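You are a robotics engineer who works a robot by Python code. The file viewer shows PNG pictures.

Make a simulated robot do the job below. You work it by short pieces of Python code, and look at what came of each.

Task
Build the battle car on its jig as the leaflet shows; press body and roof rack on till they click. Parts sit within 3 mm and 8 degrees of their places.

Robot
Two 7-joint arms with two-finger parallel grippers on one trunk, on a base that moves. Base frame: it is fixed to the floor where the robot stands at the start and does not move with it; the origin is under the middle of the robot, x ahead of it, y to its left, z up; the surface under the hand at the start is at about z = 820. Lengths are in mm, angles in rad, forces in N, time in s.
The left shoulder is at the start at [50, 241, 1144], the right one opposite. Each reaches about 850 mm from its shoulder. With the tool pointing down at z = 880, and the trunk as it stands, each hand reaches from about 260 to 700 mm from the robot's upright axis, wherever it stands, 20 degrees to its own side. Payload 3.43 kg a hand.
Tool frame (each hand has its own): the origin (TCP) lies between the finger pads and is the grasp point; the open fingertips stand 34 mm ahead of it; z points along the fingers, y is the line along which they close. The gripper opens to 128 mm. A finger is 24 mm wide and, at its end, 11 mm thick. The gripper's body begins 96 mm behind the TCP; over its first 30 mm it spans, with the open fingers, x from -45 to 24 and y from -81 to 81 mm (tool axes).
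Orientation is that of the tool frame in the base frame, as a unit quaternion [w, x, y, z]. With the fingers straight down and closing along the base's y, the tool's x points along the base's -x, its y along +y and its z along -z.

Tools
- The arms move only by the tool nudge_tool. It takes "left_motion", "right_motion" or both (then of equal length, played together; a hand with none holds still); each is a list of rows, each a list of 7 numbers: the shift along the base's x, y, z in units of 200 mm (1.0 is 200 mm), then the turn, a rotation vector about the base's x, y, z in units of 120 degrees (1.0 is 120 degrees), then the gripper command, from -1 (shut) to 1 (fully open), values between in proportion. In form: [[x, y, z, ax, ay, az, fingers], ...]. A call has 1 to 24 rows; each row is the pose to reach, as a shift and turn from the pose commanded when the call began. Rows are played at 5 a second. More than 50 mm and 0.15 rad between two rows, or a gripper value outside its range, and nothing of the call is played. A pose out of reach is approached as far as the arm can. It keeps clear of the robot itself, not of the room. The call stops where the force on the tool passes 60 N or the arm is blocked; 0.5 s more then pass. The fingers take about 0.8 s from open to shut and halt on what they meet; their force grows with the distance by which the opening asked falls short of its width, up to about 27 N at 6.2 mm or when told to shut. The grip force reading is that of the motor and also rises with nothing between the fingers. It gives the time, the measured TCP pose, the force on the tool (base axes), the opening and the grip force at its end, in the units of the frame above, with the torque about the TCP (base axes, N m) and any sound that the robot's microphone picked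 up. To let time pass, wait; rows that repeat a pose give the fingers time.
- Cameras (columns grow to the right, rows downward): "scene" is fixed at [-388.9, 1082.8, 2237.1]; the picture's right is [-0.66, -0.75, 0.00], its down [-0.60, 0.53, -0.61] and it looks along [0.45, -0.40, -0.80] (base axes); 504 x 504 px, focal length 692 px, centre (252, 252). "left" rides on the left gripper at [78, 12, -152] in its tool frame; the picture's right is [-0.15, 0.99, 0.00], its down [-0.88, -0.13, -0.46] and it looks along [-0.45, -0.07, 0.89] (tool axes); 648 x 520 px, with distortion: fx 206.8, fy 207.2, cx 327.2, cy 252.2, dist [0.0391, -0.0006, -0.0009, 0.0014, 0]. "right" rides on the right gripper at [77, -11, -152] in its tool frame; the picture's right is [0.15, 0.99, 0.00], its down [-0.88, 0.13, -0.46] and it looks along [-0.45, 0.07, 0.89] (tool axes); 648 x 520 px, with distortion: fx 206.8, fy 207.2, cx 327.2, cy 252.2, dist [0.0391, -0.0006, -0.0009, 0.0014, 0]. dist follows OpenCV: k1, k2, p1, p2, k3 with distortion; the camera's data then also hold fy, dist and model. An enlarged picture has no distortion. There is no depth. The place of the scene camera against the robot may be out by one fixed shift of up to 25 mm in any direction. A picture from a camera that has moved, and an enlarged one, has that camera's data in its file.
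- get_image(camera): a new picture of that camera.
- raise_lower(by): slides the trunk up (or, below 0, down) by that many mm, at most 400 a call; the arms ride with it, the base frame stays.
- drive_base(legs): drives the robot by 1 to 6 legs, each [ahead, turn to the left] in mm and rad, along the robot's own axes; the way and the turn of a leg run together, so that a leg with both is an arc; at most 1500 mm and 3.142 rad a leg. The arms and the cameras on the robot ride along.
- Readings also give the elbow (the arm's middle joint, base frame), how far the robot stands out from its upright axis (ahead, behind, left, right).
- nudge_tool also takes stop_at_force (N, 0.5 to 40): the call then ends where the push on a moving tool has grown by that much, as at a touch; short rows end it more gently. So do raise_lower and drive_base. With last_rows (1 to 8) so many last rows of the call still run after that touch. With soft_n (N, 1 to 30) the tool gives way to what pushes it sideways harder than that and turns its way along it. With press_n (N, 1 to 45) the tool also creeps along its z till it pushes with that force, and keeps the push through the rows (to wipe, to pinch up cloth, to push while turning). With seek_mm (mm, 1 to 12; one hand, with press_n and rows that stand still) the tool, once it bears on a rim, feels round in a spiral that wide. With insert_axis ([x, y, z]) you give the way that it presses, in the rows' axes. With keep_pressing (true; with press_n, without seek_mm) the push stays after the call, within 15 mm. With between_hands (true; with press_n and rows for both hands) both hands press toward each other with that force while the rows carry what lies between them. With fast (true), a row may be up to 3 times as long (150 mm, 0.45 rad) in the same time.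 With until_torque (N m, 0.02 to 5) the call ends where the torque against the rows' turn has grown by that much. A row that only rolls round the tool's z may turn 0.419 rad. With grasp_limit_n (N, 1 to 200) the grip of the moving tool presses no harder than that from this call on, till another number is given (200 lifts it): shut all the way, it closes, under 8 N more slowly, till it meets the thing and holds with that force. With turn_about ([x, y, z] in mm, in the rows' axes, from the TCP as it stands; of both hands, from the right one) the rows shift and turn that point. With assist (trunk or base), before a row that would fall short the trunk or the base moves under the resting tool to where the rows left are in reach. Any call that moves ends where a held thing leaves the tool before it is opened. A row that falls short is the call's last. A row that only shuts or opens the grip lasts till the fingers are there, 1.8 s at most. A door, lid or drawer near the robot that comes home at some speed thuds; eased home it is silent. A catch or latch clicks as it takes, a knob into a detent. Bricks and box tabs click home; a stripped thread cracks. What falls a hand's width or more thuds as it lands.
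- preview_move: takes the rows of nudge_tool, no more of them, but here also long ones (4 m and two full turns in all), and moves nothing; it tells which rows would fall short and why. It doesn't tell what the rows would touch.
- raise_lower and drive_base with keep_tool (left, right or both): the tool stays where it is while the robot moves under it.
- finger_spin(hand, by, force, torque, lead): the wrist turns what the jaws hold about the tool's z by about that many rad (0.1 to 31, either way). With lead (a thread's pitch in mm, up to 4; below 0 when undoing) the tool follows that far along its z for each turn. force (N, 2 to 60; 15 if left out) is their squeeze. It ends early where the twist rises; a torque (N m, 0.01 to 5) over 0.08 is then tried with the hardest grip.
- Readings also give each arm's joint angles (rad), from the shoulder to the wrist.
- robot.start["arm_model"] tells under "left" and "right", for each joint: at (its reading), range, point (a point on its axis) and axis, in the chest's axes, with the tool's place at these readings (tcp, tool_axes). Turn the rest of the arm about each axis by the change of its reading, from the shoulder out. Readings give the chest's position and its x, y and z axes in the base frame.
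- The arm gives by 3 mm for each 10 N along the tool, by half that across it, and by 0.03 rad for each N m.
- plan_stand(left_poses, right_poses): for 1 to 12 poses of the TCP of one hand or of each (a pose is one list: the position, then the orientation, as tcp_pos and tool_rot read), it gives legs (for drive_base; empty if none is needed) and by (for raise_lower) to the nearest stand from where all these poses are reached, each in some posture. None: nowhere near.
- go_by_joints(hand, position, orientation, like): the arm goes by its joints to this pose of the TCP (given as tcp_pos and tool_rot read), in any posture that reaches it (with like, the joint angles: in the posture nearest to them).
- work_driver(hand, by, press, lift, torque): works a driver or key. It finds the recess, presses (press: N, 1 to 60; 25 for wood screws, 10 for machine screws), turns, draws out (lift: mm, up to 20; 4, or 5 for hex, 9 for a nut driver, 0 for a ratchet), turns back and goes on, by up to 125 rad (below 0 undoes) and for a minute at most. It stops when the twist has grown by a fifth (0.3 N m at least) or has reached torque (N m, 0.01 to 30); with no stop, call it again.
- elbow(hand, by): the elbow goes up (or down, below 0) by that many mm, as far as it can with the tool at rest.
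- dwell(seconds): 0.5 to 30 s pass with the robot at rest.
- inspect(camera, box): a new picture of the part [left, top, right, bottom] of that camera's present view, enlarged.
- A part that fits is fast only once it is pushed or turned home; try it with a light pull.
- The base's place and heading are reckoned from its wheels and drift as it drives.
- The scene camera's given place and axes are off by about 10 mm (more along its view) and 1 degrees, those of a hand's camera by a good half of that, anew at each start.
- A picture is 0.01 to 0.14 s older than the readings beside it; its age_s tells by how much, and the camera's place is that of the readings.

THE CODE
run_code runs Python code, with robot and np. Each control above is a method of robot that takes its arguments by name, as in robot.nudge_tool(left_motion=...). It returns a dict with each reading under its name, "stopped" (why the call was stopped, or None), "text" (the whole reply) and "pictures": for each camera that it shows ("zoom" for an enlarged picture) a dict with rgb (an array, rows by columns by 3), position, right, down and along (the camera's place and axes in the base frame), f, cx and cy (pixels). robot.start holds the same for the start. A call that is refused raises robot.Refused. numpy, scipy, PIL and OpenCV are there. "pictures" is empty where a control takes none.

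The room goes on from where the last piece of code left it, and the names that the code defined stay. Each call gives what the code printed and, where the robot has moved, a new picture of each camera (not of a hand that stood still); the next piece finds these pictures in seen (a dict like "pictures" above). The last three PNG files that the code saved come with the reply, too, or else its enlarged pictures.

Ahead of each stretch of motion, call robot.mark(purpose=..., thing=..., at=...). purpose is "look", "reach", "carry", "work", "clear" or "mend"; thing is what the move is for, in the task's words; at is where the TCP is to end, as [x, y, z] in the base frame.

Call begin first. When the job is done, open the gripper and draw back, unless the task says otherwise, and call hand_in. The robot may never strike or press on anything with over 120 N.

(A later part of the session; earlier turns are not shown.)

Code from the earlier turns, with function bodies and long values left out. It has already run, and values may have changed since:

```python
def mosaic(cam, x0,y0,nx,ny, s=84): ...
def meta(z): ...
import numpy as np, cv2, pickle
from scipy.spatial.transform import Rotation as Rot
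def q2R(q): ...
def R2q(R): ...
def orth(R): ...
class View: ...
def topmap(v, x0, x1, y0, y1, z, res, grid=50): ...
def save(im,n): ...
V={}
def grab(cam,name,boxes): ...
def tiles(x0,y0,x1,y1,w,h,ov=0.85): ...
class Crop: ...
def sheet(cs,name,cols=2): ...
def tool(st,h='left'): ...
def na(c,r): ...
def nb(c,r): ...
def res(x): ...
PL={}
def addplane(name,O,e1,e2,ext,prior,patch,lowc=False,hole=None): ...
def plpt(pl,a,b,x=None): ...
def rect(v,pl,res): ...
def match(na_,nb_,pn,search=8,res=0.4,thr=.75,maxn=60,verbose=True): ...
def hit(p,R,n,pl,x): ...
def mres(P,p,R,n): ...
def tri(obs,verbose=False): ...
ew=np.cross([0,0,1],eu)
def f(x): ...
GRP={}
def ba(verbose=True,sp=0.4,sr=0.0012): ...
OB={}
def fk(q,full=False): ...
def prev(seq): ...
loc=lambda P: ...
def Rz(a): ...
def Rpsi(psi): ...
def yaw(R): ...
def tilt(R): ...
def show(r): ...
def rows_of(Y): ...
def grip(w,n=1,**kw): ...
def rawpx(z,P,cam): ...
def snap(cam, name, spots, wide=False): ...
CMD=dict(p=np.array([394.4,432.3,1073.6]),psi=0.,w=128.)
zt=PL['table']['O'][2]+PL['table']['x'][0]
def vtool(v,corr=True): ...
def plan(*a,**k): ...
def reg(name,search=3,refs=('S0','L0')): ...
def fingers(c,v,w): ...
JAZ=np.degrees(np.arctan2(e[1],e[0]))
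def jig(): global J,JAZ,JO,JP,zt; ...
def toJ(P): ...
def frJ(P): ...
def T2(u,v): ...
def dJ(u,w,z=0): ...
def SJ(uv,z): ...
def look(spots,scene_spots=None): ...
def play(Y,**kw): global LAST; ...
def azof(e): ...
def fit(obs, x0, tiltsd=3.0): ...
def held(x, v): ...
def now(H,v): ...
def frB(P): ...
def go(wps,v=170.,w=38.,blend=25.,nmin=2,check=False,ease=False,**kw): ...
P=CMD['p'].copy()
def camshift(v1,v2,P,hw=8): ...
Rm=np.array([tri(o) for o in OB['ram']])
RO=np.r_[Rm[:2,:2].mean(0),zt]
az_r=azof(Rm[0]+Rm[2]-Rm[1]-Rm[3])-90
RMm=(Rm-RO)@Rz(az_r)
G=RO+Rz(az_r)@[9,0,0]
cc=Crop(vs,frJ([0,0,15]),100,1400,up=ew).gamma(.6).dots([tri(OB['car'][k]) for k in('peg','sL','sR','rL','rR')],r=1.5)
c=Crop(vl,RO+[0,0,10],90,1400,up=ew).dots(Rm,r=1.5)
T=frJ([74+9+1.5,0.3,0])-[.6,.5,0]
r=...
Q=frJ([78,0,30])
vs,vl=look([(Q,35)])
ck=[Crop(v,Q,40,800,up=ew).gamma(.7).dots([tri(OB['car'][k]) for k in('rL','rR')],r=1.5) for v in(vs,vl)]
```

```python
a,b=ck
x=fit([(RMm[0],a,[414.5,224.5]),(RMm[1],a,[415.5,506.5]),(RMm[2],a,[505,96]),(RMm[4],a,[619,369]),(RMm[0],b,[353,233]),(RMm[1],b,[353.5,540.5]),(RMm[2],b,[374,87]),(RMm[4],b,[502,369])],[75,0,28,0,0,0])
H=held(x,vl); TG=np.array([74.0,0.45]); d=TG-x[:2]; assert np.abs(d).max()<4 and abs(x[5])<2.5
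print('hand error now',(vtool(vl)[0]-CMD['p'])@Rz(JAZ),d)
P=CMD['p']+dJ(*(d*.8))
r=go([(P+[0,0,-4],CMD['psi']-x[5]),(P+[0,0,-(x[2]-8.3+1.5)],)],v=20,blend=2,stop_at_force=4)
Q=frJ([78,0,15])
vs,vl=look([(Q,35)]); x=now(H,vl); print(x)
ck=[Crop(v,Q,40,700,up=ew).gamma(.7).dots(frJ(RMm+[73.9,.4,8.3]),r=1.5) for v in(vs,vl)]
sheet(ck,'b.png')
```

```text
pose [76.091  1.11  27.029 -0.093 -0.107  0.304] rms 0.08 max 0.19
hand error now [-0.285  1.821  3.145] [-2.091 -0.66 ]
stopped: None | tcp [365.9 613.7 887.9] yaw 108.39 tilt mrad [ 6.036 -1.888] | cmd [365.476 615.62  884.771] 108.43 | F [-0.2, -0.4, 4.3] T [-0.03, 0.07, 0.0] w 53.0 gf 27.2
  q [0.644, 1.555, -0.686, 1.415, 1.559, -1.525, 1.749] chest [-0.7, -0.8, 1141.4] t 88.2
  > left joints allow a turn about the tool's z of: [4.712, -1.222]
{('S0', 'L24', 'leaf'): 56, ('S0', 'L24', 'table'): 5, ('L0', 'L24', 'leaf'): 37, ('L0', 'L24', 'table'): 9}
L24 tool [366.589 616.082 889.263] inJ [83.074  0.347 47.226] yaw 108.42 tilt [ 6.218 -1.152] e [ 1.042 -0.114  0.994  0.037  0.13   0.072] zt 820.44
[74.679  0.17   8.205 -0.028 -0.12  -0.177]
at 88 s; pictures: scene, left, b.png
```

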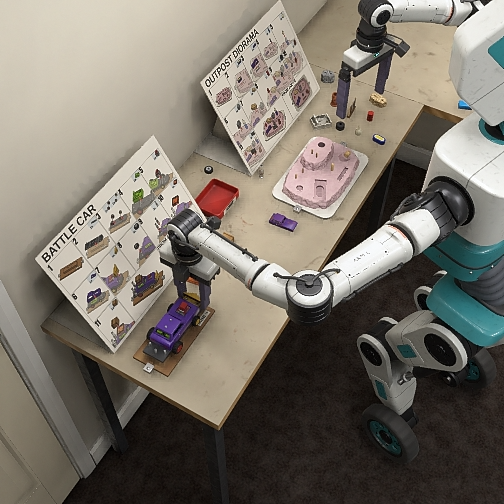

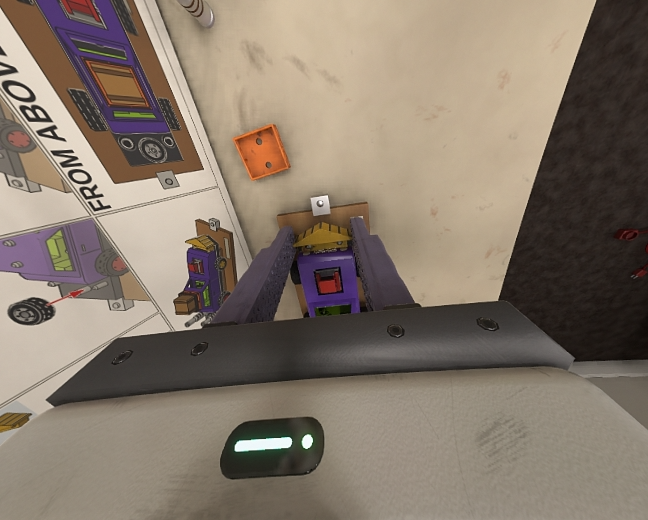

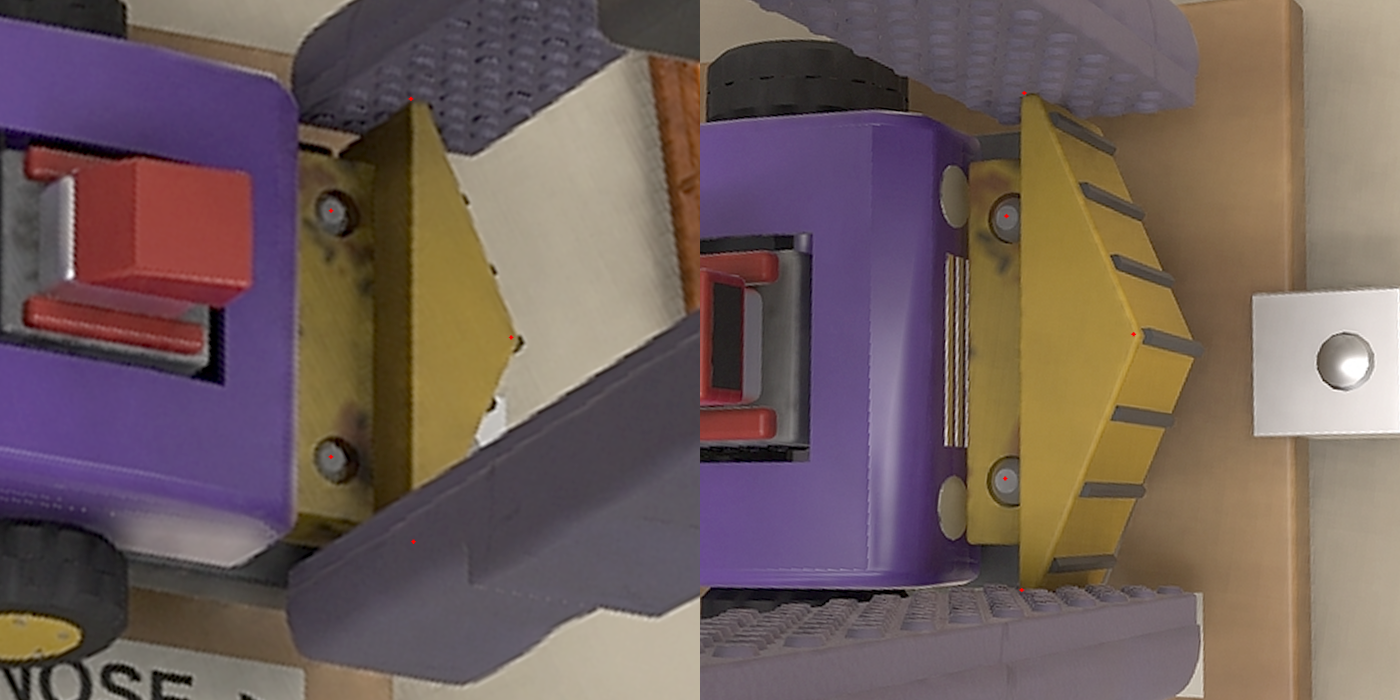

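```python
grab('scene','S24',tiles(185,30,330,200,84,84))
SP=tri(OB['spare'][0]); print(SP,toJ(SP))
c1=Crop(V['S24'],frJ([480,200,100]),200,1000).gamma(.8); c2=Crop(V['L22'],frJ([480,170,20]),130,1000,up=[0,0,1]).gamma(.8)
def leafedge(u): return frJ([[u,93,-14],[u,93+150,-14+256]])
print(toJ(plpt(PL['leaf'],[-207,207,207],[0,0,297])))
for c in(c1,c2):
    c.line(leafedge(305)).line(leafedge(522)).dots(SP)
c3=Crop(V['L0'],frJ([520,130,0]),110,1000,up=[0,0,1]).gamma(.8).line(leafedge(522)).dots(SP)
sheet([c1,c3],'a.png')
p_,R_=vtool(vl)
grab('scene','S24',tiles(150,195,235,290,84,84))
c4=Crop(V['S24'],p_+[0,0,150],130,900).gamma(.7)
def box(c,p_,R_,lo,hi,col=(0,255,255)):
    for z in(lo[2],hi[2]): c.line([p_+R_@np.array([x,y,z]) for x,y in((lo[0],lo[1]),(hi[0],lo[1]),(hi[0],hi[1]),(lo[0],hi[1]))],col,True)
box(c4,p_,R_,(-45,-22,-150),(-24,22,-105)); box(c4,p_,R_,(-24,-65,-150),(24,65,-96),(255,255,0))
th=np.linspace(0,2*np.pi,40)
c4.line(p_+np.c_[45*np.cos(th),45*np.sin(th),180+0*th],(255,0,0)).line(p_+np.c_[60*np.cos(th),60*np.sin(th),236+0*th],(255,0,0))
p1,R1=vtool(V['L1']); c5=Crop(V['S1'],p1+[0,0,150],130,900).gamma(.7); box(c5,p1,R1,(70,-8,-180),(105,32,-145))
sheet([c4,c5],'b.png')
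```

```text
[691.731 309.657 831.271] [477.71  209.812 -10.766]
[[-108.324   91.313  -13.809]
 [ 305.676   91.23   -13.653]
 [ 305.61   239.83   243.507]]
at 88 s; pictures: a.png, b.png
```

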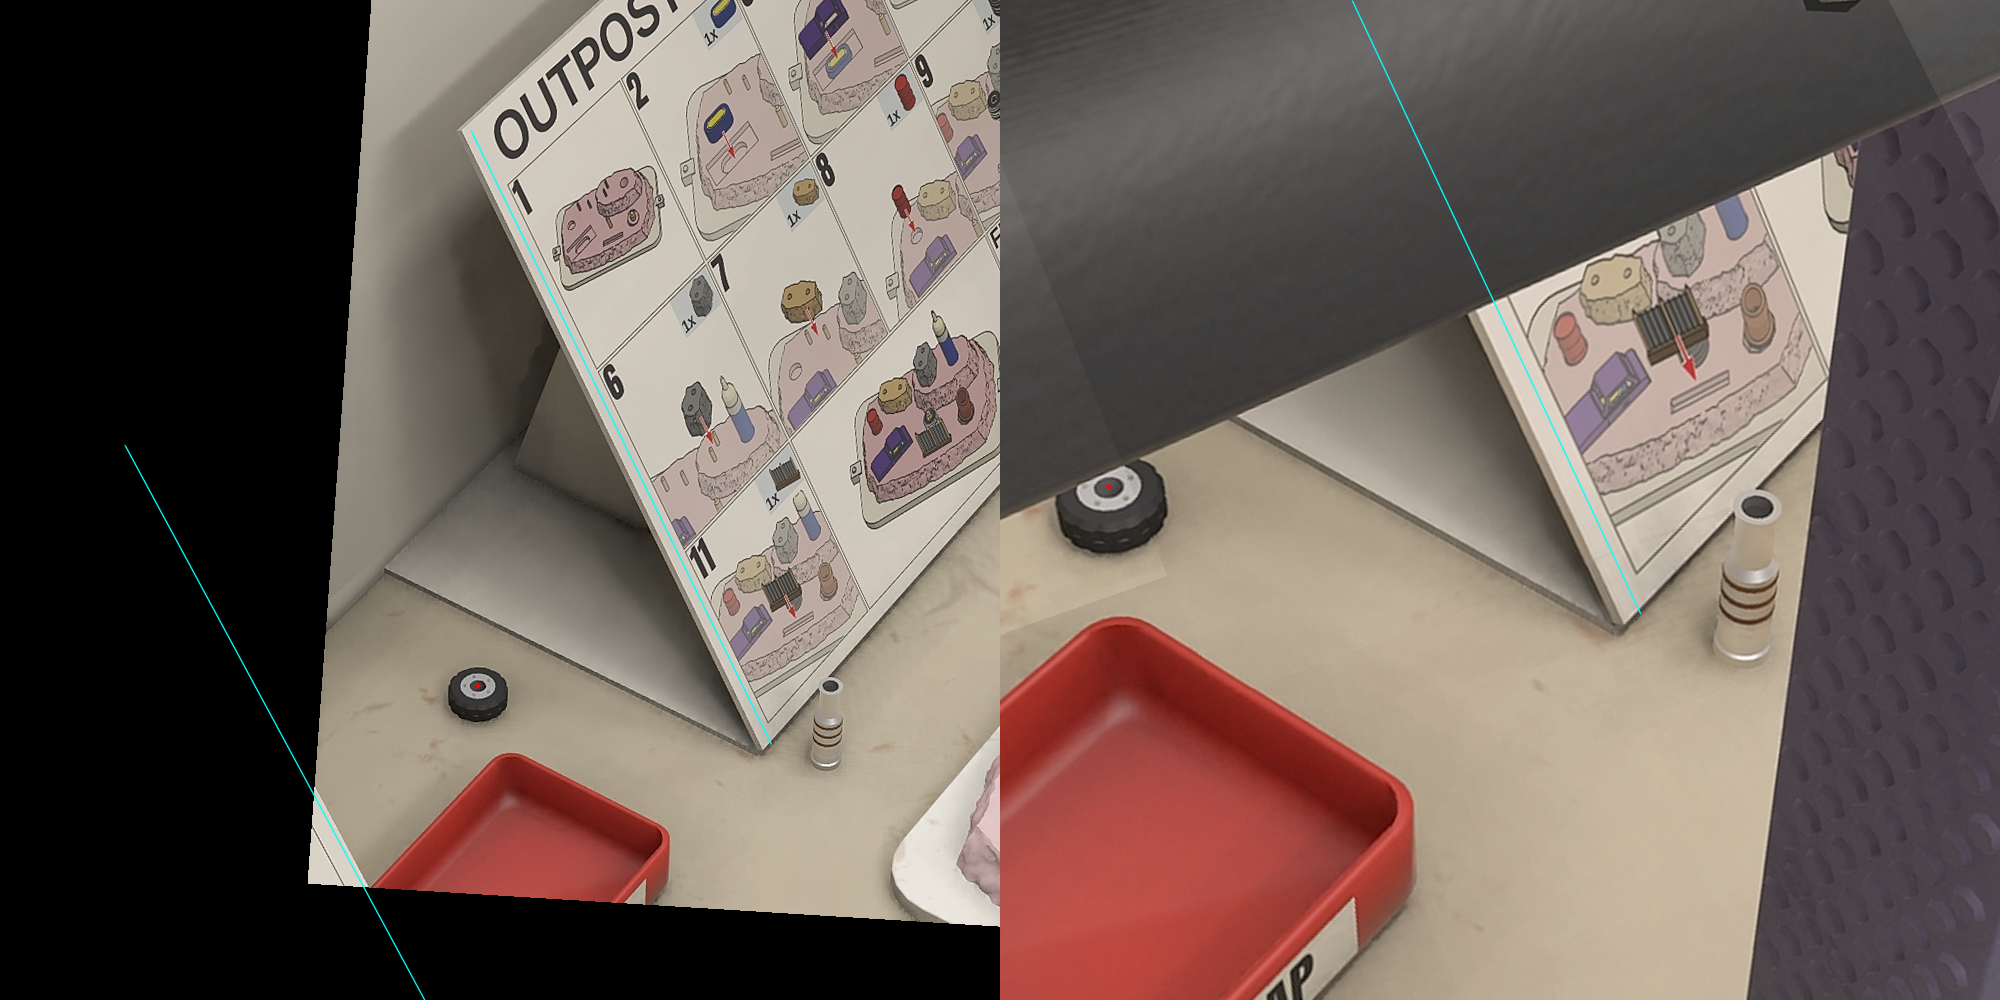

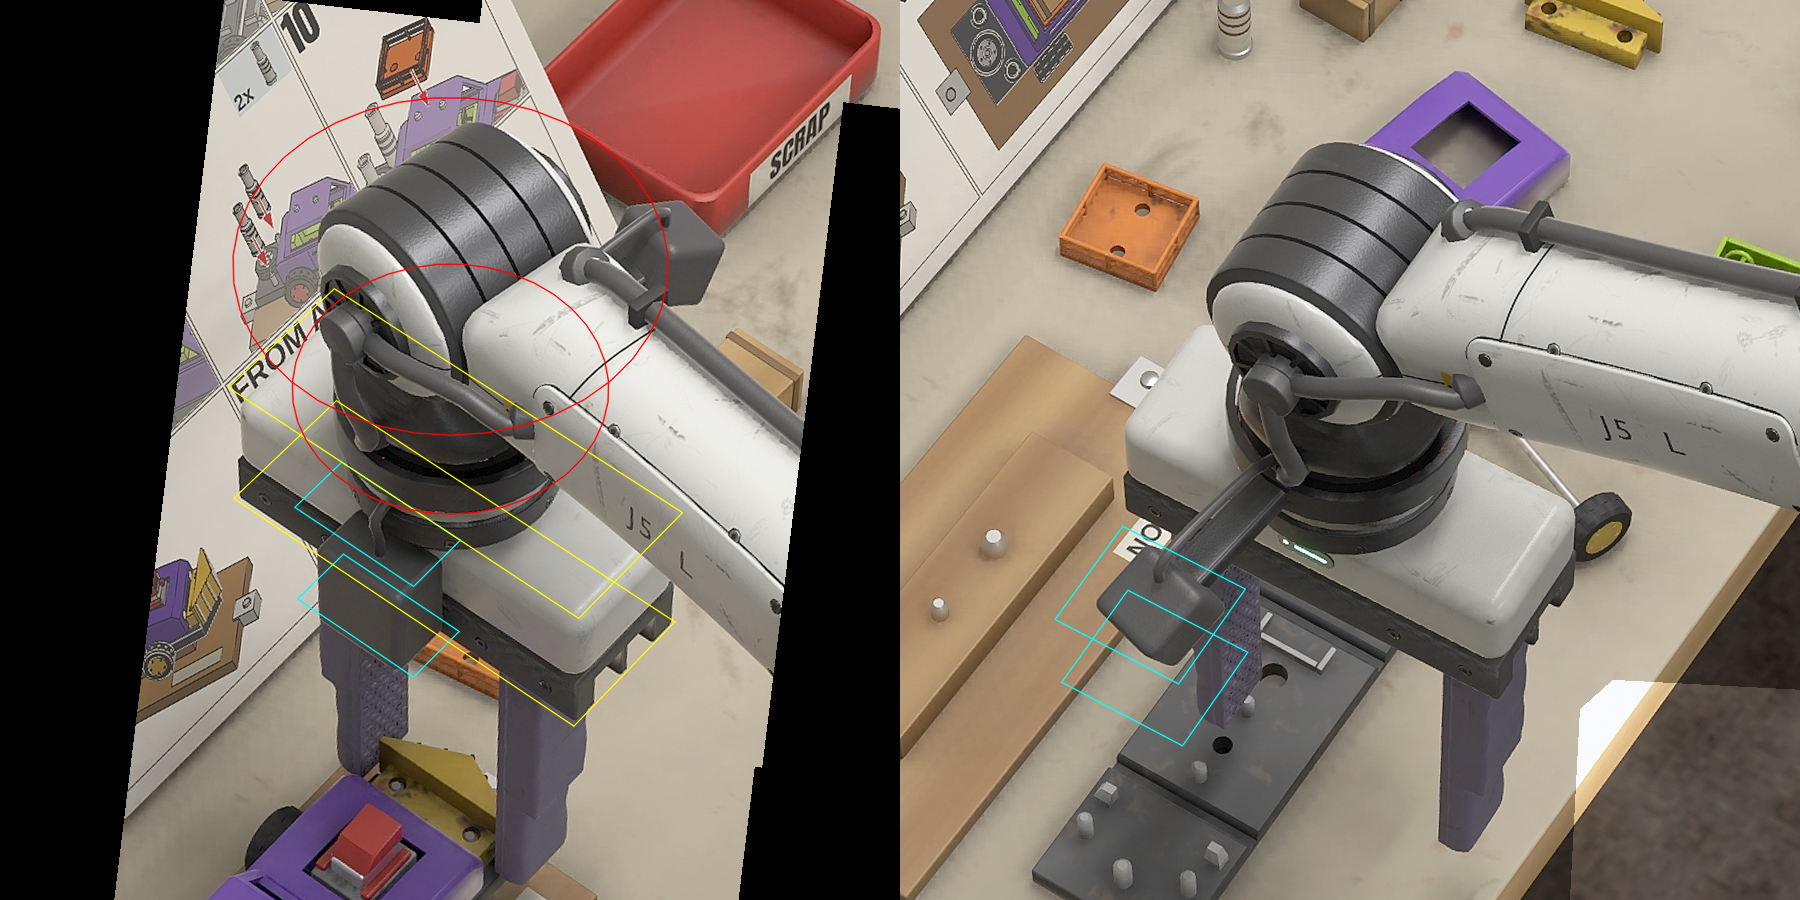

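```python
def m0(uv): return (np.array(uv,float)*2016/1932-[1332,972])/4154.2
print('table back edge',toJ(c1.onz([[385,572],[328,630]],zt)),toJ(V['S0'].onz(m0([[60,1355],[845,468]]),zt)))
print('baseboard foot',toJ(V['S0'].onz(m0([[548,1925],[686,1745]]),0)))
print('leaflet 2 corner',toJ(tri([(c1,[762,749]),(c3,[622,623])],True)))
print('tray',toJ(tri([(c1,[508,754]),(c3,[122,618])],True)),toJ(c1.onz([[490,762],[530,757],[665,828]],zt+30)))
S2=tri([(c1,[831,686]),(c3,[758,508])],True); OB['st2']=[[(c1,[831,686]),(c3,[758,508])]]; print(toJ(S2),toJ(tri(OB['st1'][0])))
z=robot.inspect(camera='scene',box=[0,290,214,504])
```

```text
table back edge [[518.87  287.4   -21.594]
 [476.598 286.777 -21.594]] [[-140.599  286.742  -21.594]
 [ 433.239  286.237  -21.594]]
baseboard foot [[ -18.869  278.298 -842.037]
 [ 116.054  274.476 -842.037]]
[593.437 236.556 830.625] miss [0.054 0.054]
leaflet 2 corner [515.358  93.244 -11.411]
[642.945 330.012 844.495] miss [0.091 0.091]
tray [442.761 170.151   2.458] [[430.312 170.372   8.406]
 [441.83  158.648   8.406]
 [440.742  92.48    8.406]]
[597.053 197.518 840.822] miss [0.027 0.027]
[553.489  84.127  -1.214] [246.719  61.045  22.429]
at 88 s; pictures: 683_zoom.png
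```

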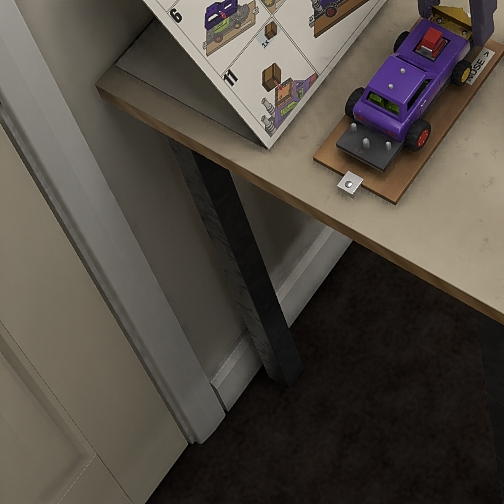

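```python
print('leaflet 2 corner',toJ(c1.onz([762,749],JO[2]-13.7)),'stack 2',toJ(c1.onz([831,686],JO[2]+22.4)))
robot.mark(purpose='clear',thing='ram',at=[365.5,615.6,935])
r=play([list(CMD['p']+[0,0,1.5])+[CMD['psi'],0]]+[list(CMD['p']+[0,0,1.5])+[CMD['psi'],66]]*2)
assert r['left_gripper_width']>62
W1=frJ([400,-75,0])
robot.mark(purpose='reach',thing='spare wheel',at=[689,317,858])
r=go([([CMD['p'][0],CMD['p'][1],930],CMD['psi'],66),([CMD['p'][0],CMD['p'][1],955],),([W1[0],W1[1],945],-45,42)],v=170,w=42,blend=20,check=True)
grab('scene','S24b',tiles(330,150,504,480,126,126)); V['S24b'].g=0
c=Crop(V['S24b'],[80,60,650],450,1000).gamma(.7)
for z_,col in((820,(255,0,0)),(740,(255,255,0))):
    c.line(np.c_[150*np.cos(th),150*np.sin(th),z_+0*th],col)
    c.line(frJ([[300,-212,z_-JO[2]],[900,-212,z_-JO[2]]])-[110,0,0],col)
save(c.im,'a.png')
```

```text
leaflet 2 corner [517.185  94.262 -13.7  ] stack 2 [533.526  73.064  22.4  ]
stopped: None | tcp [365.9 614.  887.9] yaw 108.48 tilt mrad [-0.909  5.587] | cmd [365.476 615.62  886.271] 108.43 | F [-0.6, 0.9, 0.4] T [0.0, 0.0, -0.01] w 66.0 gf 0.0
  q [0.649, 1.545, -0.681, 1.405, 1.555, -1.541, 1.742] chest [-0.5, -0.5, 1141.4] t 89.3
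  > left_mean force: [0.35, 0.42, 0.39]
  > left joints allow a turn about the tool's z of: [4.712, -1.222]
22 rows; every row is in reach
stopped: None | tcp [397.7 291.3 944.6] yaw -44.92 tilt mrad [4.461 0.32 ] | cmd [397.051 291.749 945.   ] -45.0 | F [0.5, 0.3, 0.1] T [0.02, -0.02, 0.0] w 42.0 gf 0.1
  q [1.208, 1.07, -0.997, 2.039, 1.525, -1.874, 0.127] chest [0.6, -0.3, 1140.5] t 94.2
  > left joints allow a turn about the tool's z of: [3.142, -2.793]
at 94 s; pictures: scene, left, a.png
```

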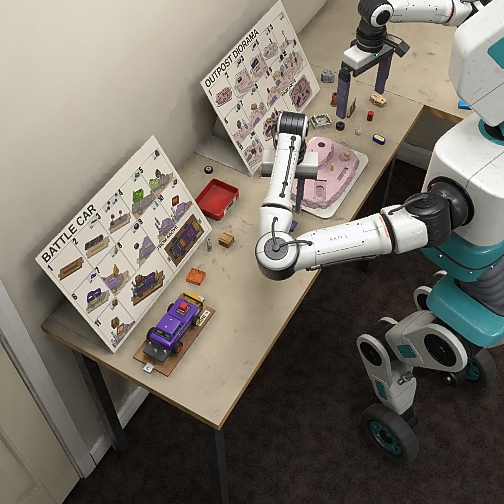

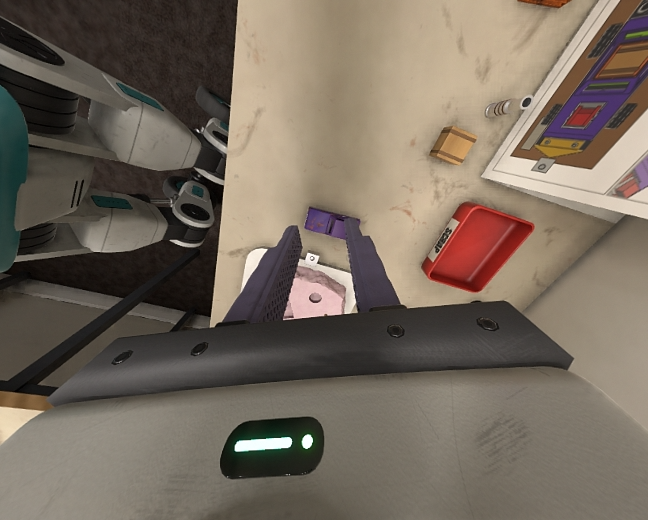

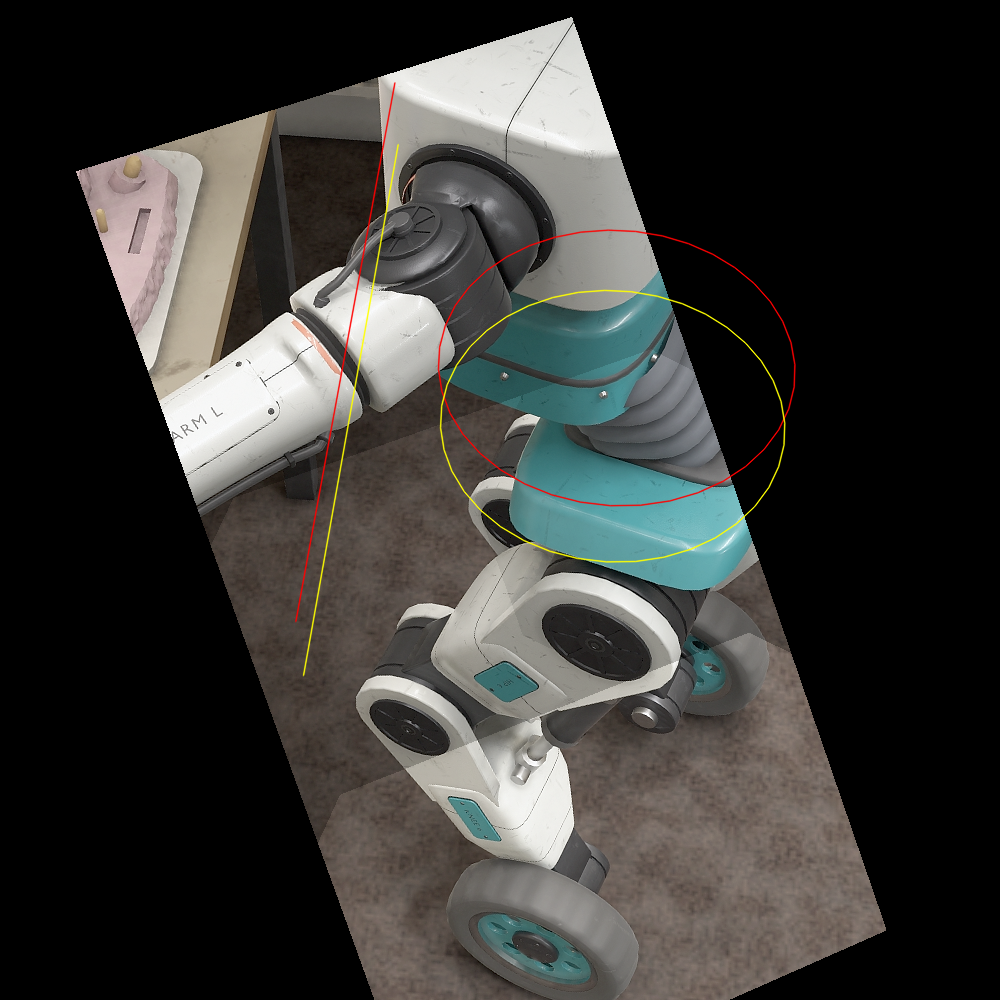

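```python
_snap0=snap
def snap(*a,**k):
    v=_snap0(*a,**k); v.g=1 if v.cam!='scene' else 0; return v
pb=np.array(LAST['left_tcp_pos']); print(LAST['robot x, y, heading'])
r=robot.drive_base(legs=[[110,0]]); LAST=r; print(r['text'])
CMD['p']=CMD['p']+np.array(r['left_tcp_pos'])-pb
vs,vl=look([(SP,60),(frJ([533,73,0]),30)],[(frJ([0,0,16]),75)]); print(GRP,CMD)
cc=Crop(vs,frJ([0,0,15]),105,1400,up=ew).gamma(.6).dots([tri(OB['car'][k]) for k in('peg','sL','sR','rL','rR')],r=1.5)
save(cc.im[350:1050],'a.png')
```

```text
[0.6, 0.1, -0.003]
clock: 95.2
left_tcp_pos: [511.8, 291.0, 943.9]
left_tool_rot: [-0.002, 0.382, 0.924, 0.001]
left_ft_force: [1.0, -0.8, 0.4]
left_ft_torque: [0.05, 0.13, -0.02]
left_gripper_width: 42.0
left_gripper_force: 0.1
left_joint angles: [1.208, 1.07, -0.997, 2.039, 1.527, -1.876, 0.127]
left_elbow: [318.6, 505.1, 1093.1]
right_tcp_pos: [554.3, 8.4, 1090.2]
right_tool_rot: [-0.002, 0.001, 1.0, 0.0]
right_ft_force: [0.5, -0.7, -0.2]
right_ft_torque: [-0.01, 0.11, 0.04]
right_gripper_width: 127.8
right_gripper_force: 0.1
right_joint angles: [1.88, 0.127, -1.384, 1.356, 1.836, -1.85, 1.295]
right_elbow: [454.1, -260.4, 1240.0]
trunk travel left (down, up): [-312.0, 89.0]
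robot x, y, heading: [109.9, -1.0, -0.002]
stands out: [489.0, 280.0, 576.0, 324.0]
chest position: [114.4, 1.8, 1141.1]
chest axes: [[1.0, -0.0016, -0.0031], [0.0016, 1.0, 0.0], [0.0031, 0.0, 1.0]]
{('S0', 'L25', 'leaf'): 16, ('S0', 'L25', 'table'): 12, ('L0', 'L25', 'leaf'): 16, ('L0', 'L25', 'table'): 19}
L25 tool [510.28  291.714 944.304] inJ [436.407  32.224 102.261] yaw -44.89 tilt [3.572 4.223] e [ 0.001 -0.013  0.724 -0.737 -0.72   0.032] zt 820.45
{1: array([ 0.222, -2.266,  0.002])} {'p': array([511.151, 291.449, 944.3  ]), 'psi': -45.0, 'w': 42.0}
at 95 s; pictures: scene, right, left, a.png
```

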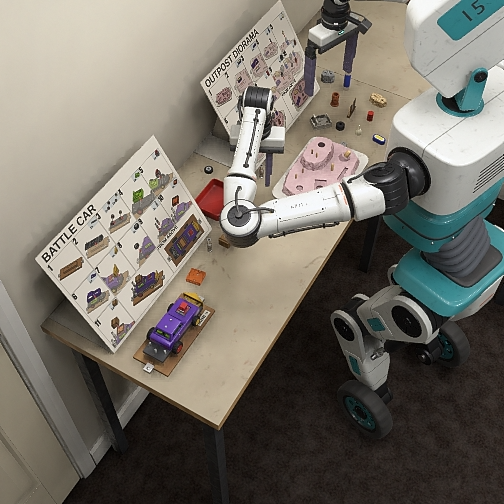

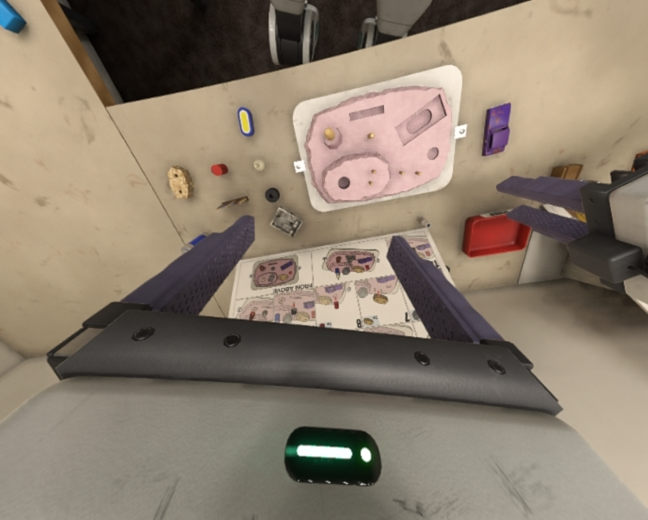

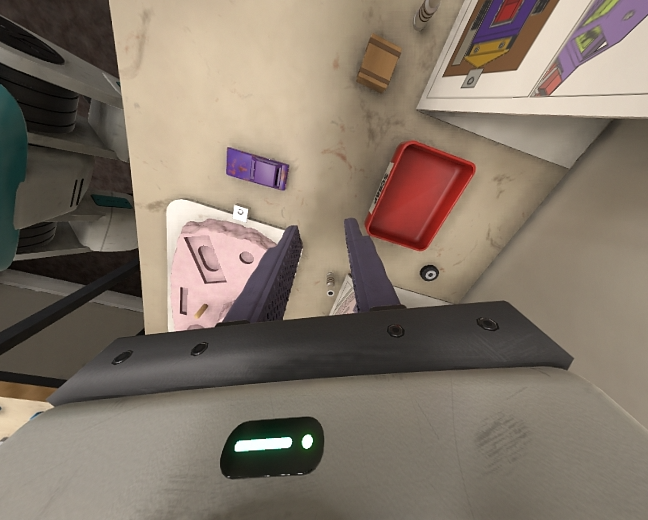

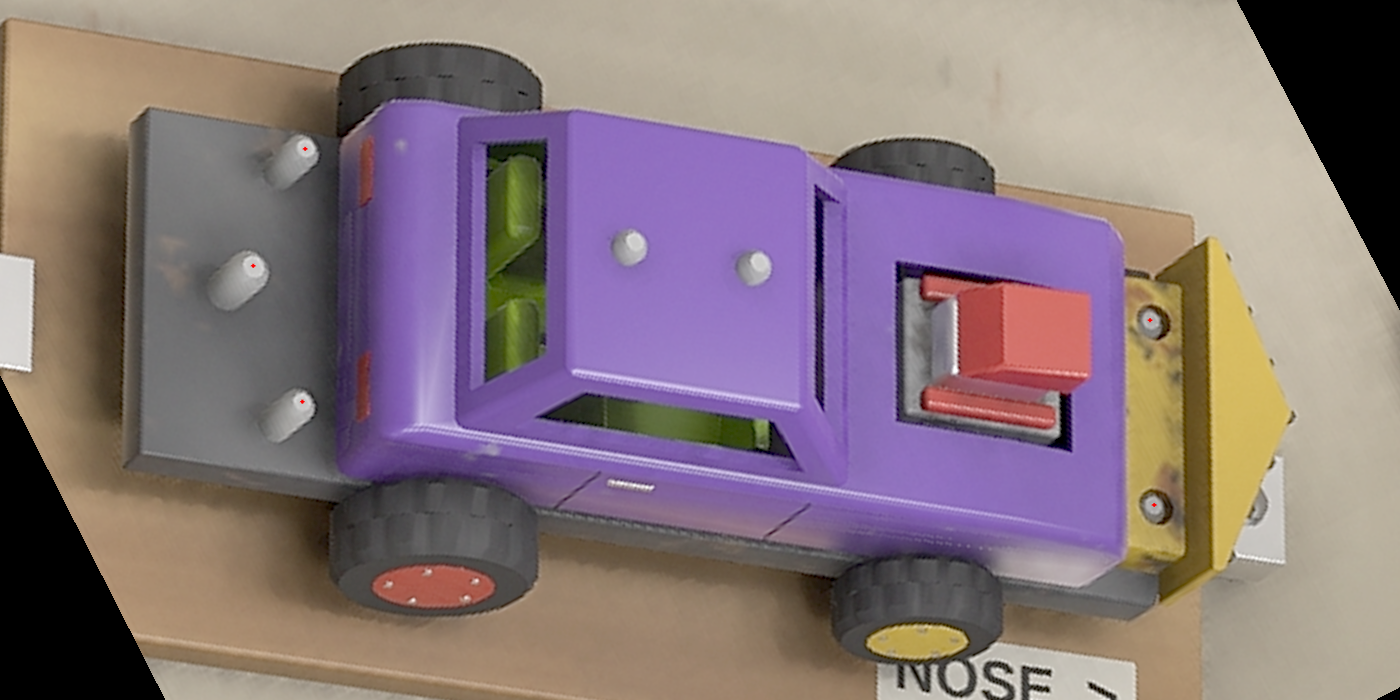

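```python
grab('left','L25',tiles(400,100,648,320,130,104))
ck=[Crop(V['S24'],SP,25,600,up=ew).gamma(.7),Crop(vl,SP,25,600,up=ew).gamma(.7),Crop(vl,frJ([533,73,0]),32,600,up=ew).gamma(.7).dots(frJ([533.526,73.064,22.4]),r=1.5),Crop(vl,frJ([430,287,-21]),130,600,up=[0,0,1]).gamma(.7).line(frJ([[330,287,-21.6],[400,287,-21.6]]))]
for c in ck[:2]: c.dots(SP,r=1.5).line(SP+np.c_[12.5*np.cos(th),12.5*np.sin(th),-2+0*th])
sheet(ck,'a.png')
```

```text
at 95 s; pictures: a.png
```

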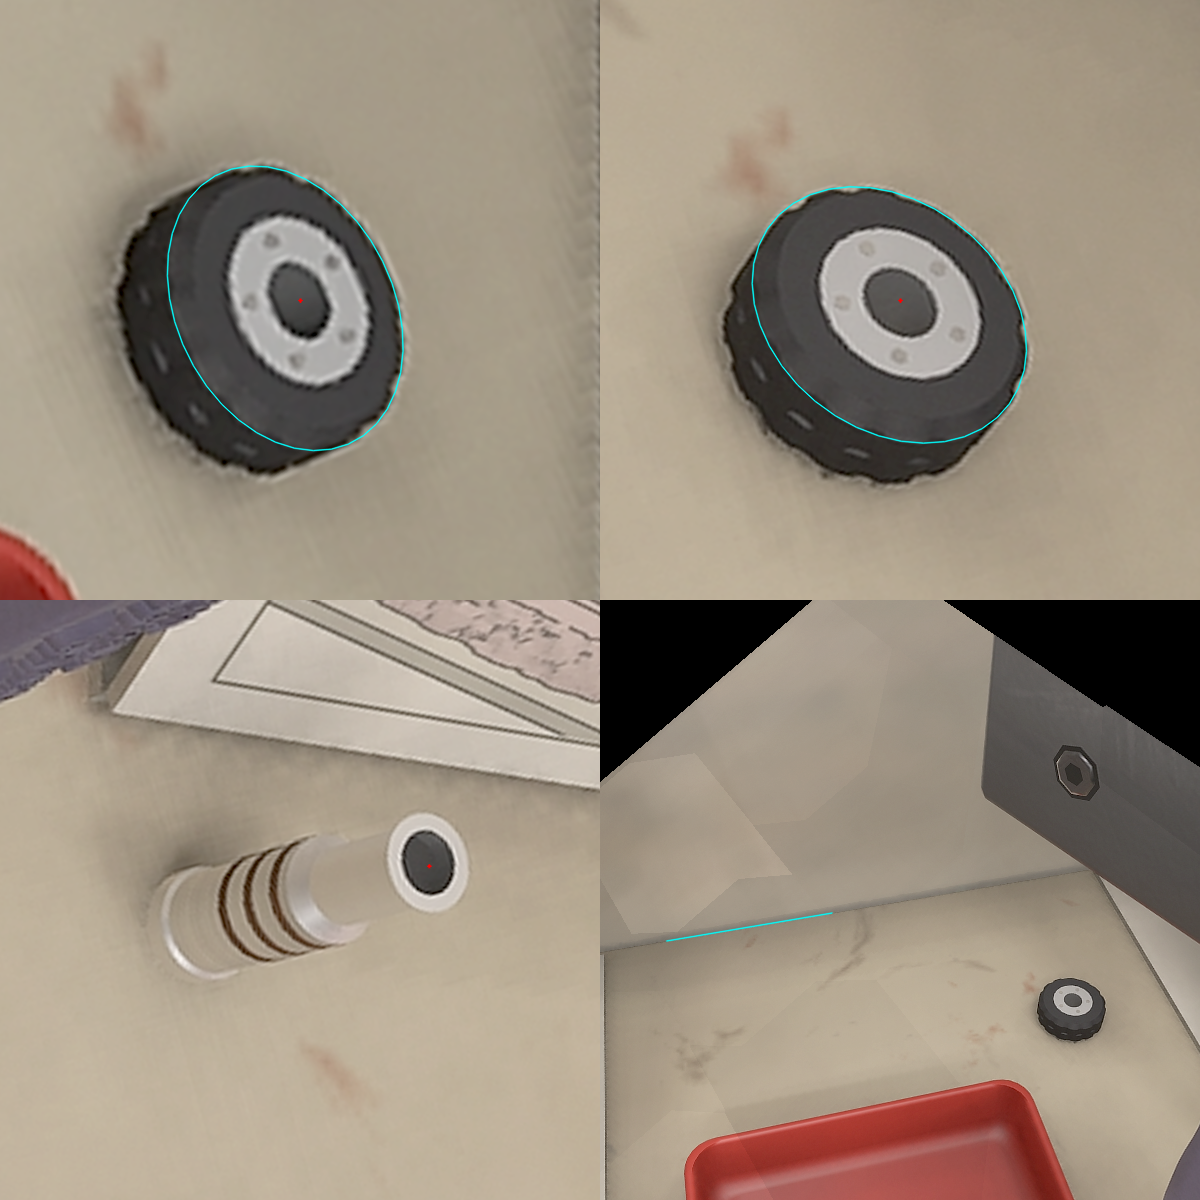

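```python
CMD['tau']=0.
def Rtool(psi,tau): return Rpsi(psi)@Rot.from_euler('y',-tau,degrees=True).as_matrix()
def rows_of(Y):
    R0=Rtool(CMD['psi'],CMD['tau']); out=[]
    for y in Y:
        rv=Rot.from_matrix(Rtool(y[3],y[5] if len(y)>5 else CMD['tau'])@R0.T).as_rotvec(degrees=True)
        out.append([float(x) for x in (y[:3]-CMD['p'])/200]+[float(x) for x in rv/120]+[float(np.clip(y[4]/64-1,-1,1))])
    return out
_play1=play
def play(Y,**kw):
    Y=np.asarray(Y,float)
    if Y.shape[1]>5: assert len(Y)<=24
    r=_play1(Y,**kw)
    if Y.shape[1]>5: CMD['tau']=float(Y[np.argmin(np.linalg.norm(Y[:,:3]-CMD['p'],axis=1)),5])
    return r
GS=frJ([465.4,209.8,14.7])
Y=plan([(frJ([455,105,72]),JAZ,42),(frJ([464,190,50]),JAZ,42)],v=110,blend=30)
Y=np.vstack([Y]+[np.r_[frJ(q),JAZ,42] for q in([464.6,198,47.5],[465,204,44],[465.2,207.5,39.5],[465.4,208.8,35],[465.4,209,32])])
Y=np.c_[Y,8*(Y[:,3]+45)/(JAZ+45)]
print(np.c_[toJ(Y[:,:3]),Y[:,3:]])
t=robot.preview_move(left_motion=rows_of(np.vstack([Y,np.r_[GS,JAZ,42,8]])))['text']; print(t)
PS=frJ([-74-12.3,0.4,14.7+21.6+8.3])
print(robot.preview_move(left_motion=rows_of([np.r_[frJ(q),JAZ,42,8] for q in([455,105,72],[465,209,15],[465,200,60],[455,30,110],[300,-20,115],[-86,0,115],[-86,0,44])]))['text'])
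```

```text
[[438.091  37.563 100.325 -46.677  42.      0.511]
 [441.551  51.362  94.529 -51.707  42.      2.043]
 [446.326  70.406  86.53  -58.65   42.      4.158]
 [450.945  89.581  78.686 -65.608  42.      6.278]
 [454.722 109.266  71.708 -71.261  42.      8.   ]
 [457.563 129.423  65.705 -71.261  42.      8.   ]
 [459.75  149.858  60.39  -71.261  42.      8.   ]
 [461.911 170.275  55.105 -71.261  42.      8.   ]
 [463.478 185.069  51.276 -71.261  42.      8.   ]
 [464.    190.     50.    -71.261  42.      8.   ]
 [464.6   198.     47.5   -71.261  42.      8.   ]
 [465.    204.     44.    -71.261  42.      8.   ]
 [465.2   207.5    39.5   -71.261  42.      8.   ]
 [465.4   208.8    35.    -71.261  42.      8.   ]
 [465.4   209.     32.    -71.261  42.      8.   ]]
every row is in reach
every row is in reach
at 95 s; pictures: scene
```

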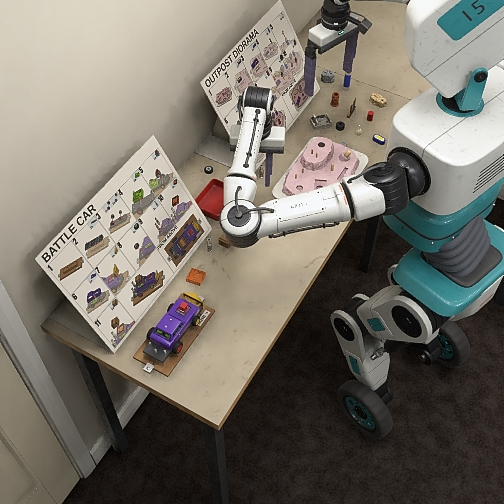

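```python
robot.mark(purpose='reach',thing='spare wheel',at=[float(x) for x in GS])
r=play(Y)
vs,vl=look([(SP,25)],[(SP+[0,0,110],110)])
ck=[Crop(vs,SP+[0,0,110],170,800).gamma(.7),Crop(vl,SP,40,800,up=ew).gamma(.7).dots(SP,r=1.5)]
fingers(ck[1],vl,r['left_gripper_width'])
sheet(ck,'a.png')
```

```text
stopped: None | tcp [686.  322.  874.2] yaw -71.48 tilt mrad [-122.055  -42.838] | cmd [687.    321.048 874.043] -71.26 | F [-0.4, -1.1, 0.6] T [0.02, -0.04, 0.01] w 42.0 gf 0.1
  q [1.222, 0.745, -1.051, 1.199, 1.328, -1.642, -0.871] chest [111.1, 0.5, 1140.1] t 98.5
  > left joints allow a turn about the tool's z of: [2.094, -3.84]
{('S0', 'L26', 'table'): 4, ('L0', 'L26', 'table'): 2}
L26 tool [684.515 322.534 875.309] inJ [463.149 207.185  33.14 ] yaw -71.23 tilt [-123.547  -45.362] e [ 0.295  0.434 -0.248  0.444 -0.331 -0.063] zt 820.58
at 99 s; pictures: scene, left, a.png
```

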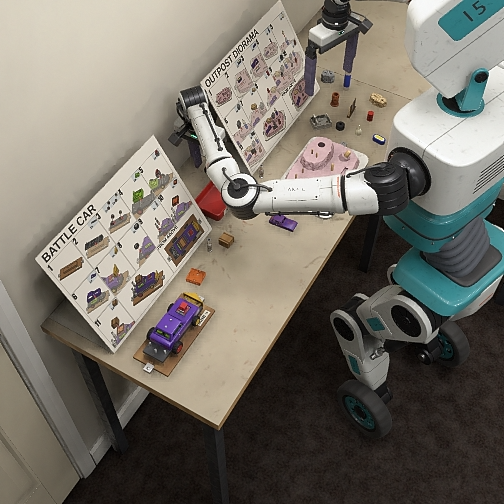

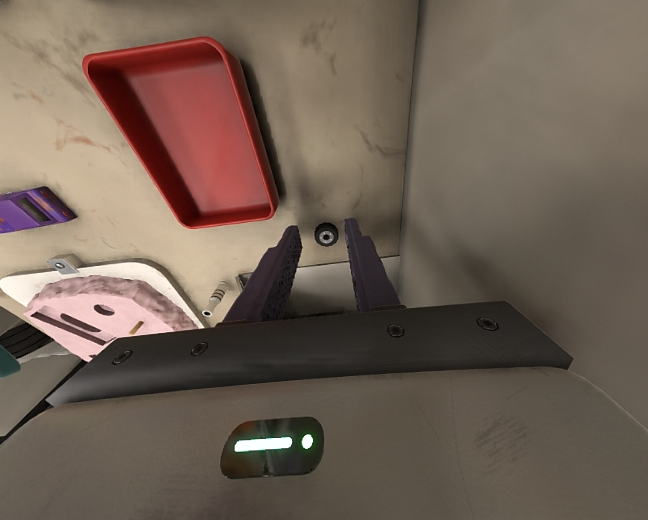

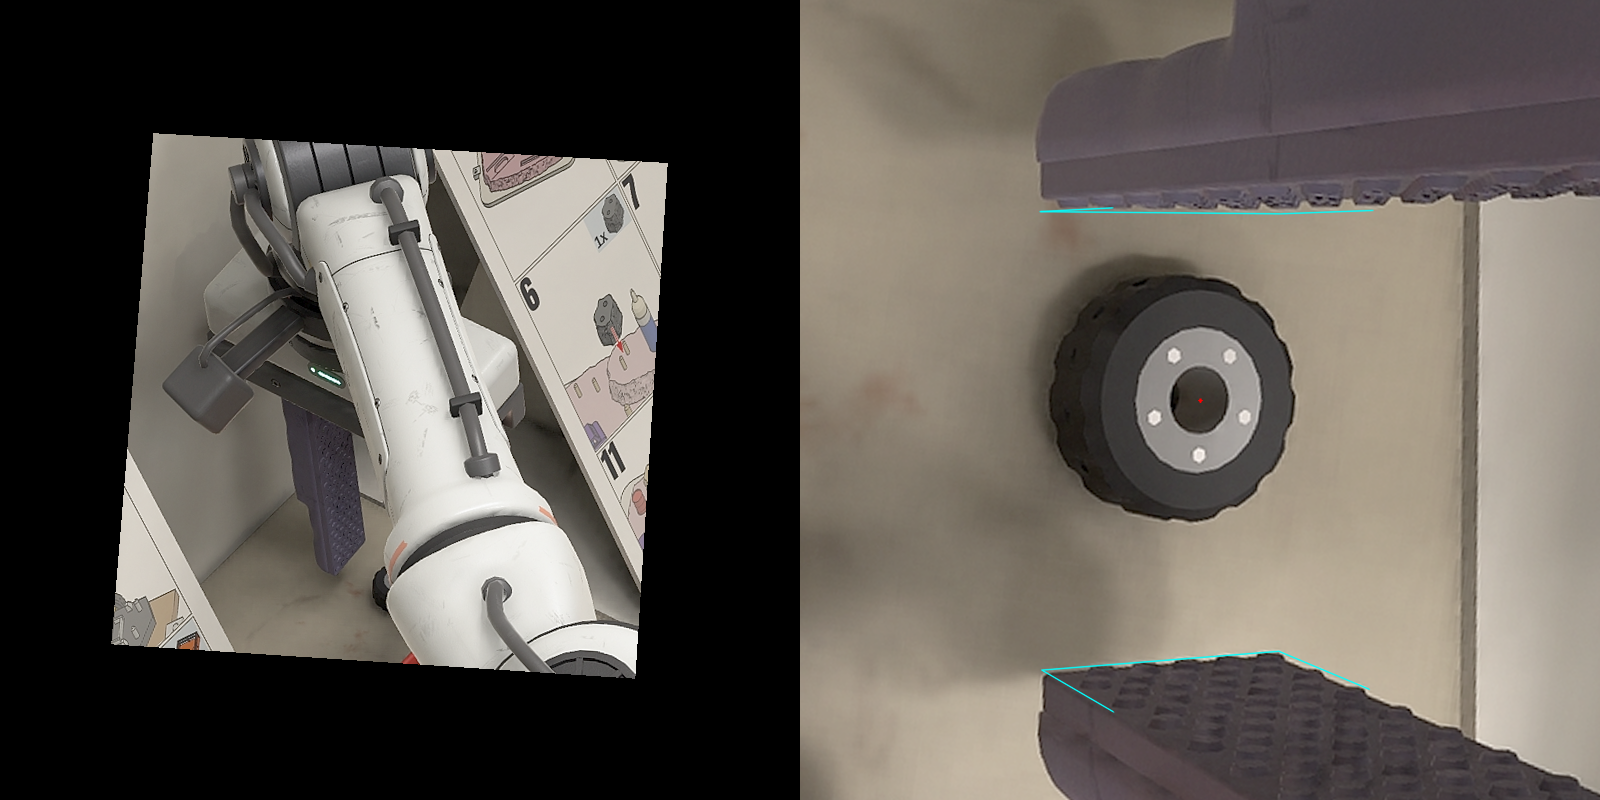

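```python
P=CMD['p']+dJ(1.9,1.6)
r=go([(P+[0,0,-6],),(P+[0,0,-17.5],)],v=22,blend=3,stop_at_force=4)
vs,vl=look([(SP,25)],[(SP,20)])
def corners(v,w=0):
    p_,R_=vtool(v); return toJ([p_+R_@np.array(q) for q in([-12,w/2,34],[12,w/2,34])])
print(corners(vl),toJ(SP))
ck=[Crop(vl,SP,40,600,up=ew).gamma(.7).dots(SP,r=1.5)]
fingers(ck[0],vl,r['left_gripper_width'])
sheet(ck,'a.png',1)
```

```text
stopped: None | tcp [686.8 319.  856.4] yaw -71.48 tilt mrad [-122.055  -42.838] | cmd [689.126 319.762 856.543] -71.26 | F [-0.6, 0.1, -0.1] T [0.01, 0.03, -0.01] w 42.0 gf 0.1
  q [1.192, 0.733, -1.056, 1.187, 1.314, -1.607, -0.876] chest [111.1, 0.5, 1140.1] t 100.3
  > left joints allow a turn about the tool's z of: [2.094, -4.189]
{('S0', 'L27', 'table'): 5, ('L0', 'L27', 'table'): 3}
L27 tool [686.004 319.425 856.812] inJ [466.576 207.597  14.665] yaw -71.35 tilt [-122.797  -43.811] e [ 0.013  0.288  0.961 -0.283  0.45  -0.323] zt 820.55
[[482.894 207.646 -17.486]
 [459.098 207.687 -20.606]] [477.666 209.885 -10.875]
at 100 s; pictures: scene, left, a.png
```

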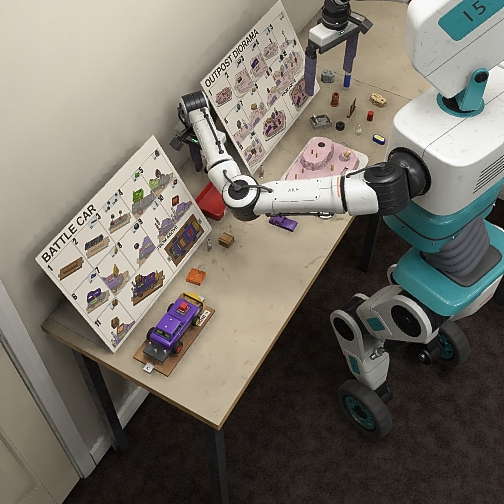

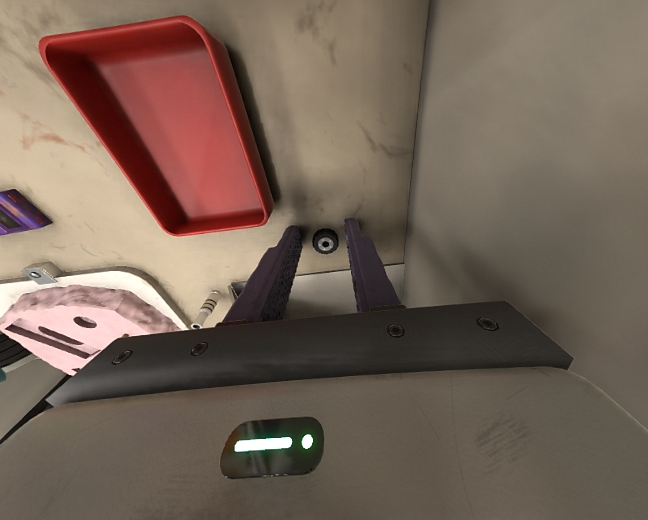

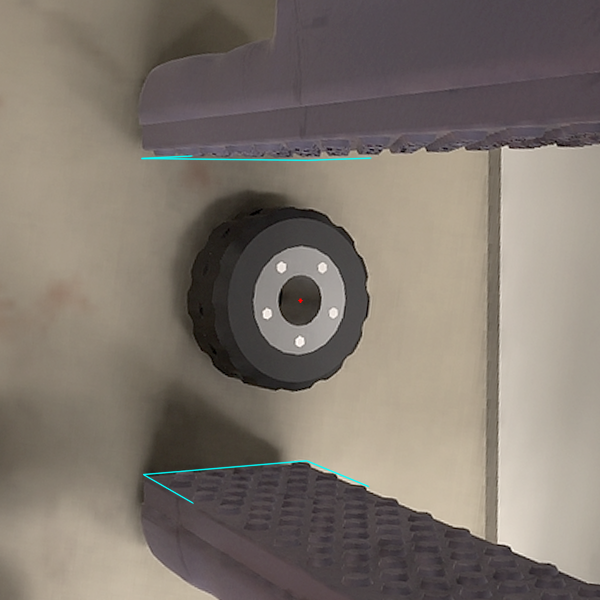

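```python
P=CMD['p']+dJ(-.5,.5)
r=play([np.r_[P,JAZ,34],np.r_[P,JAZ,0]]); assert 22<r['left_gripper_width']<27
robot.mark(purpose='carry',thing='spare wheel',at=[float(x) for x in PS])
Hh=frJ([-74-11.6,0.4,61])
r=go([(frJ([464,207,58]),),(frJ([455,120,80]),),(frJ([420,0,105]),),(frJ([250,-15,118]),),(frJ([-85.6,0,118]),),(Hh,)],v=190,blend=35,check=True,ease=True)
Q=frJ([-74,0,28])
vs,vl=look([(Q,35)])
ck=[Crop(v,Q,35,800,up=ew).gamma(.7).dots([tri(OB['car'][k]) for k in('peg','sL','sR')],r=1.5) for v in(vs,vl)]
sheet(ck,'b.png'); print(corners(vl))
```

```text
stopped: None | tcp [686.9 318.6 857.9] yaw -71.48 tilt mrad [-122.055  -42.838] | cmd [689.438 320.396 856.543] -71.27 | F [0.0, -0.7, -0.1] T [-0.04, 0.0, 0.01] w 23.6 gf 27.2
  q [1.196, 0.733, -1.054, 1.187, 1.316, -1.611, -0.876] chest [111.1, 0.5, 1140.1] t 101.5
  > left joints allow a turn about the tool's z of: [2.094, -4.189]
26 rows; every row is in reach
stopped: None | tcp [393.6 486.5 958.7] yaw -71.23 tilt mrad [-128.735  -45.667] | cmd [396.026 486.243 960.146] -71.27 | F [0.3, -0.4, -0.8] T [0.01, -0.01, -0.01] w 23.6 gf 27.1
  q [1.058, 1.943, -1.025, 2.025, 1.881, -1.485, -1.119] chest [111.1, 0.5, 1139.6] t 104.6
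  > left joints allow a turn about the tool's z of: [1.92, -4.712]
stopped: None | tcp [308.8 774.6 904.5] yaw -71.23 tilt mrad [-127.576  -44.036] | cmd [312.47  775.826 903.146] -71.27 | F [-0.9, -0.8, -0.5] T [-0.01, 0.02, 0.03] w 23.6 gf 26.6
  q [0.977, 1.73, -1.213, 0.775, 1.909, -1.553, -2.197] chest [111.1, 0.5, 1139.6] t 107.4
  > left joints allow a turn about the tool's z of: [0.698, -5.236]
{('S0', 'L28', 'leaf'): 42, ('L0', 'L28', 'leaf'): 40}
L28 tool [309.133 775.045 905.498] inJ [-85.876  -2.99   63.593] yaw -71.22 tilt [-128.239  -44.888] e [ 0.464 -0.443 -0.099 -0.752  0.727  0.214] zt 820.30
[[-69.381  -2.941  31.532]
 [-93.16   -2.952  28.281]]
at 107 s; pictures: scene, left, b.png
```

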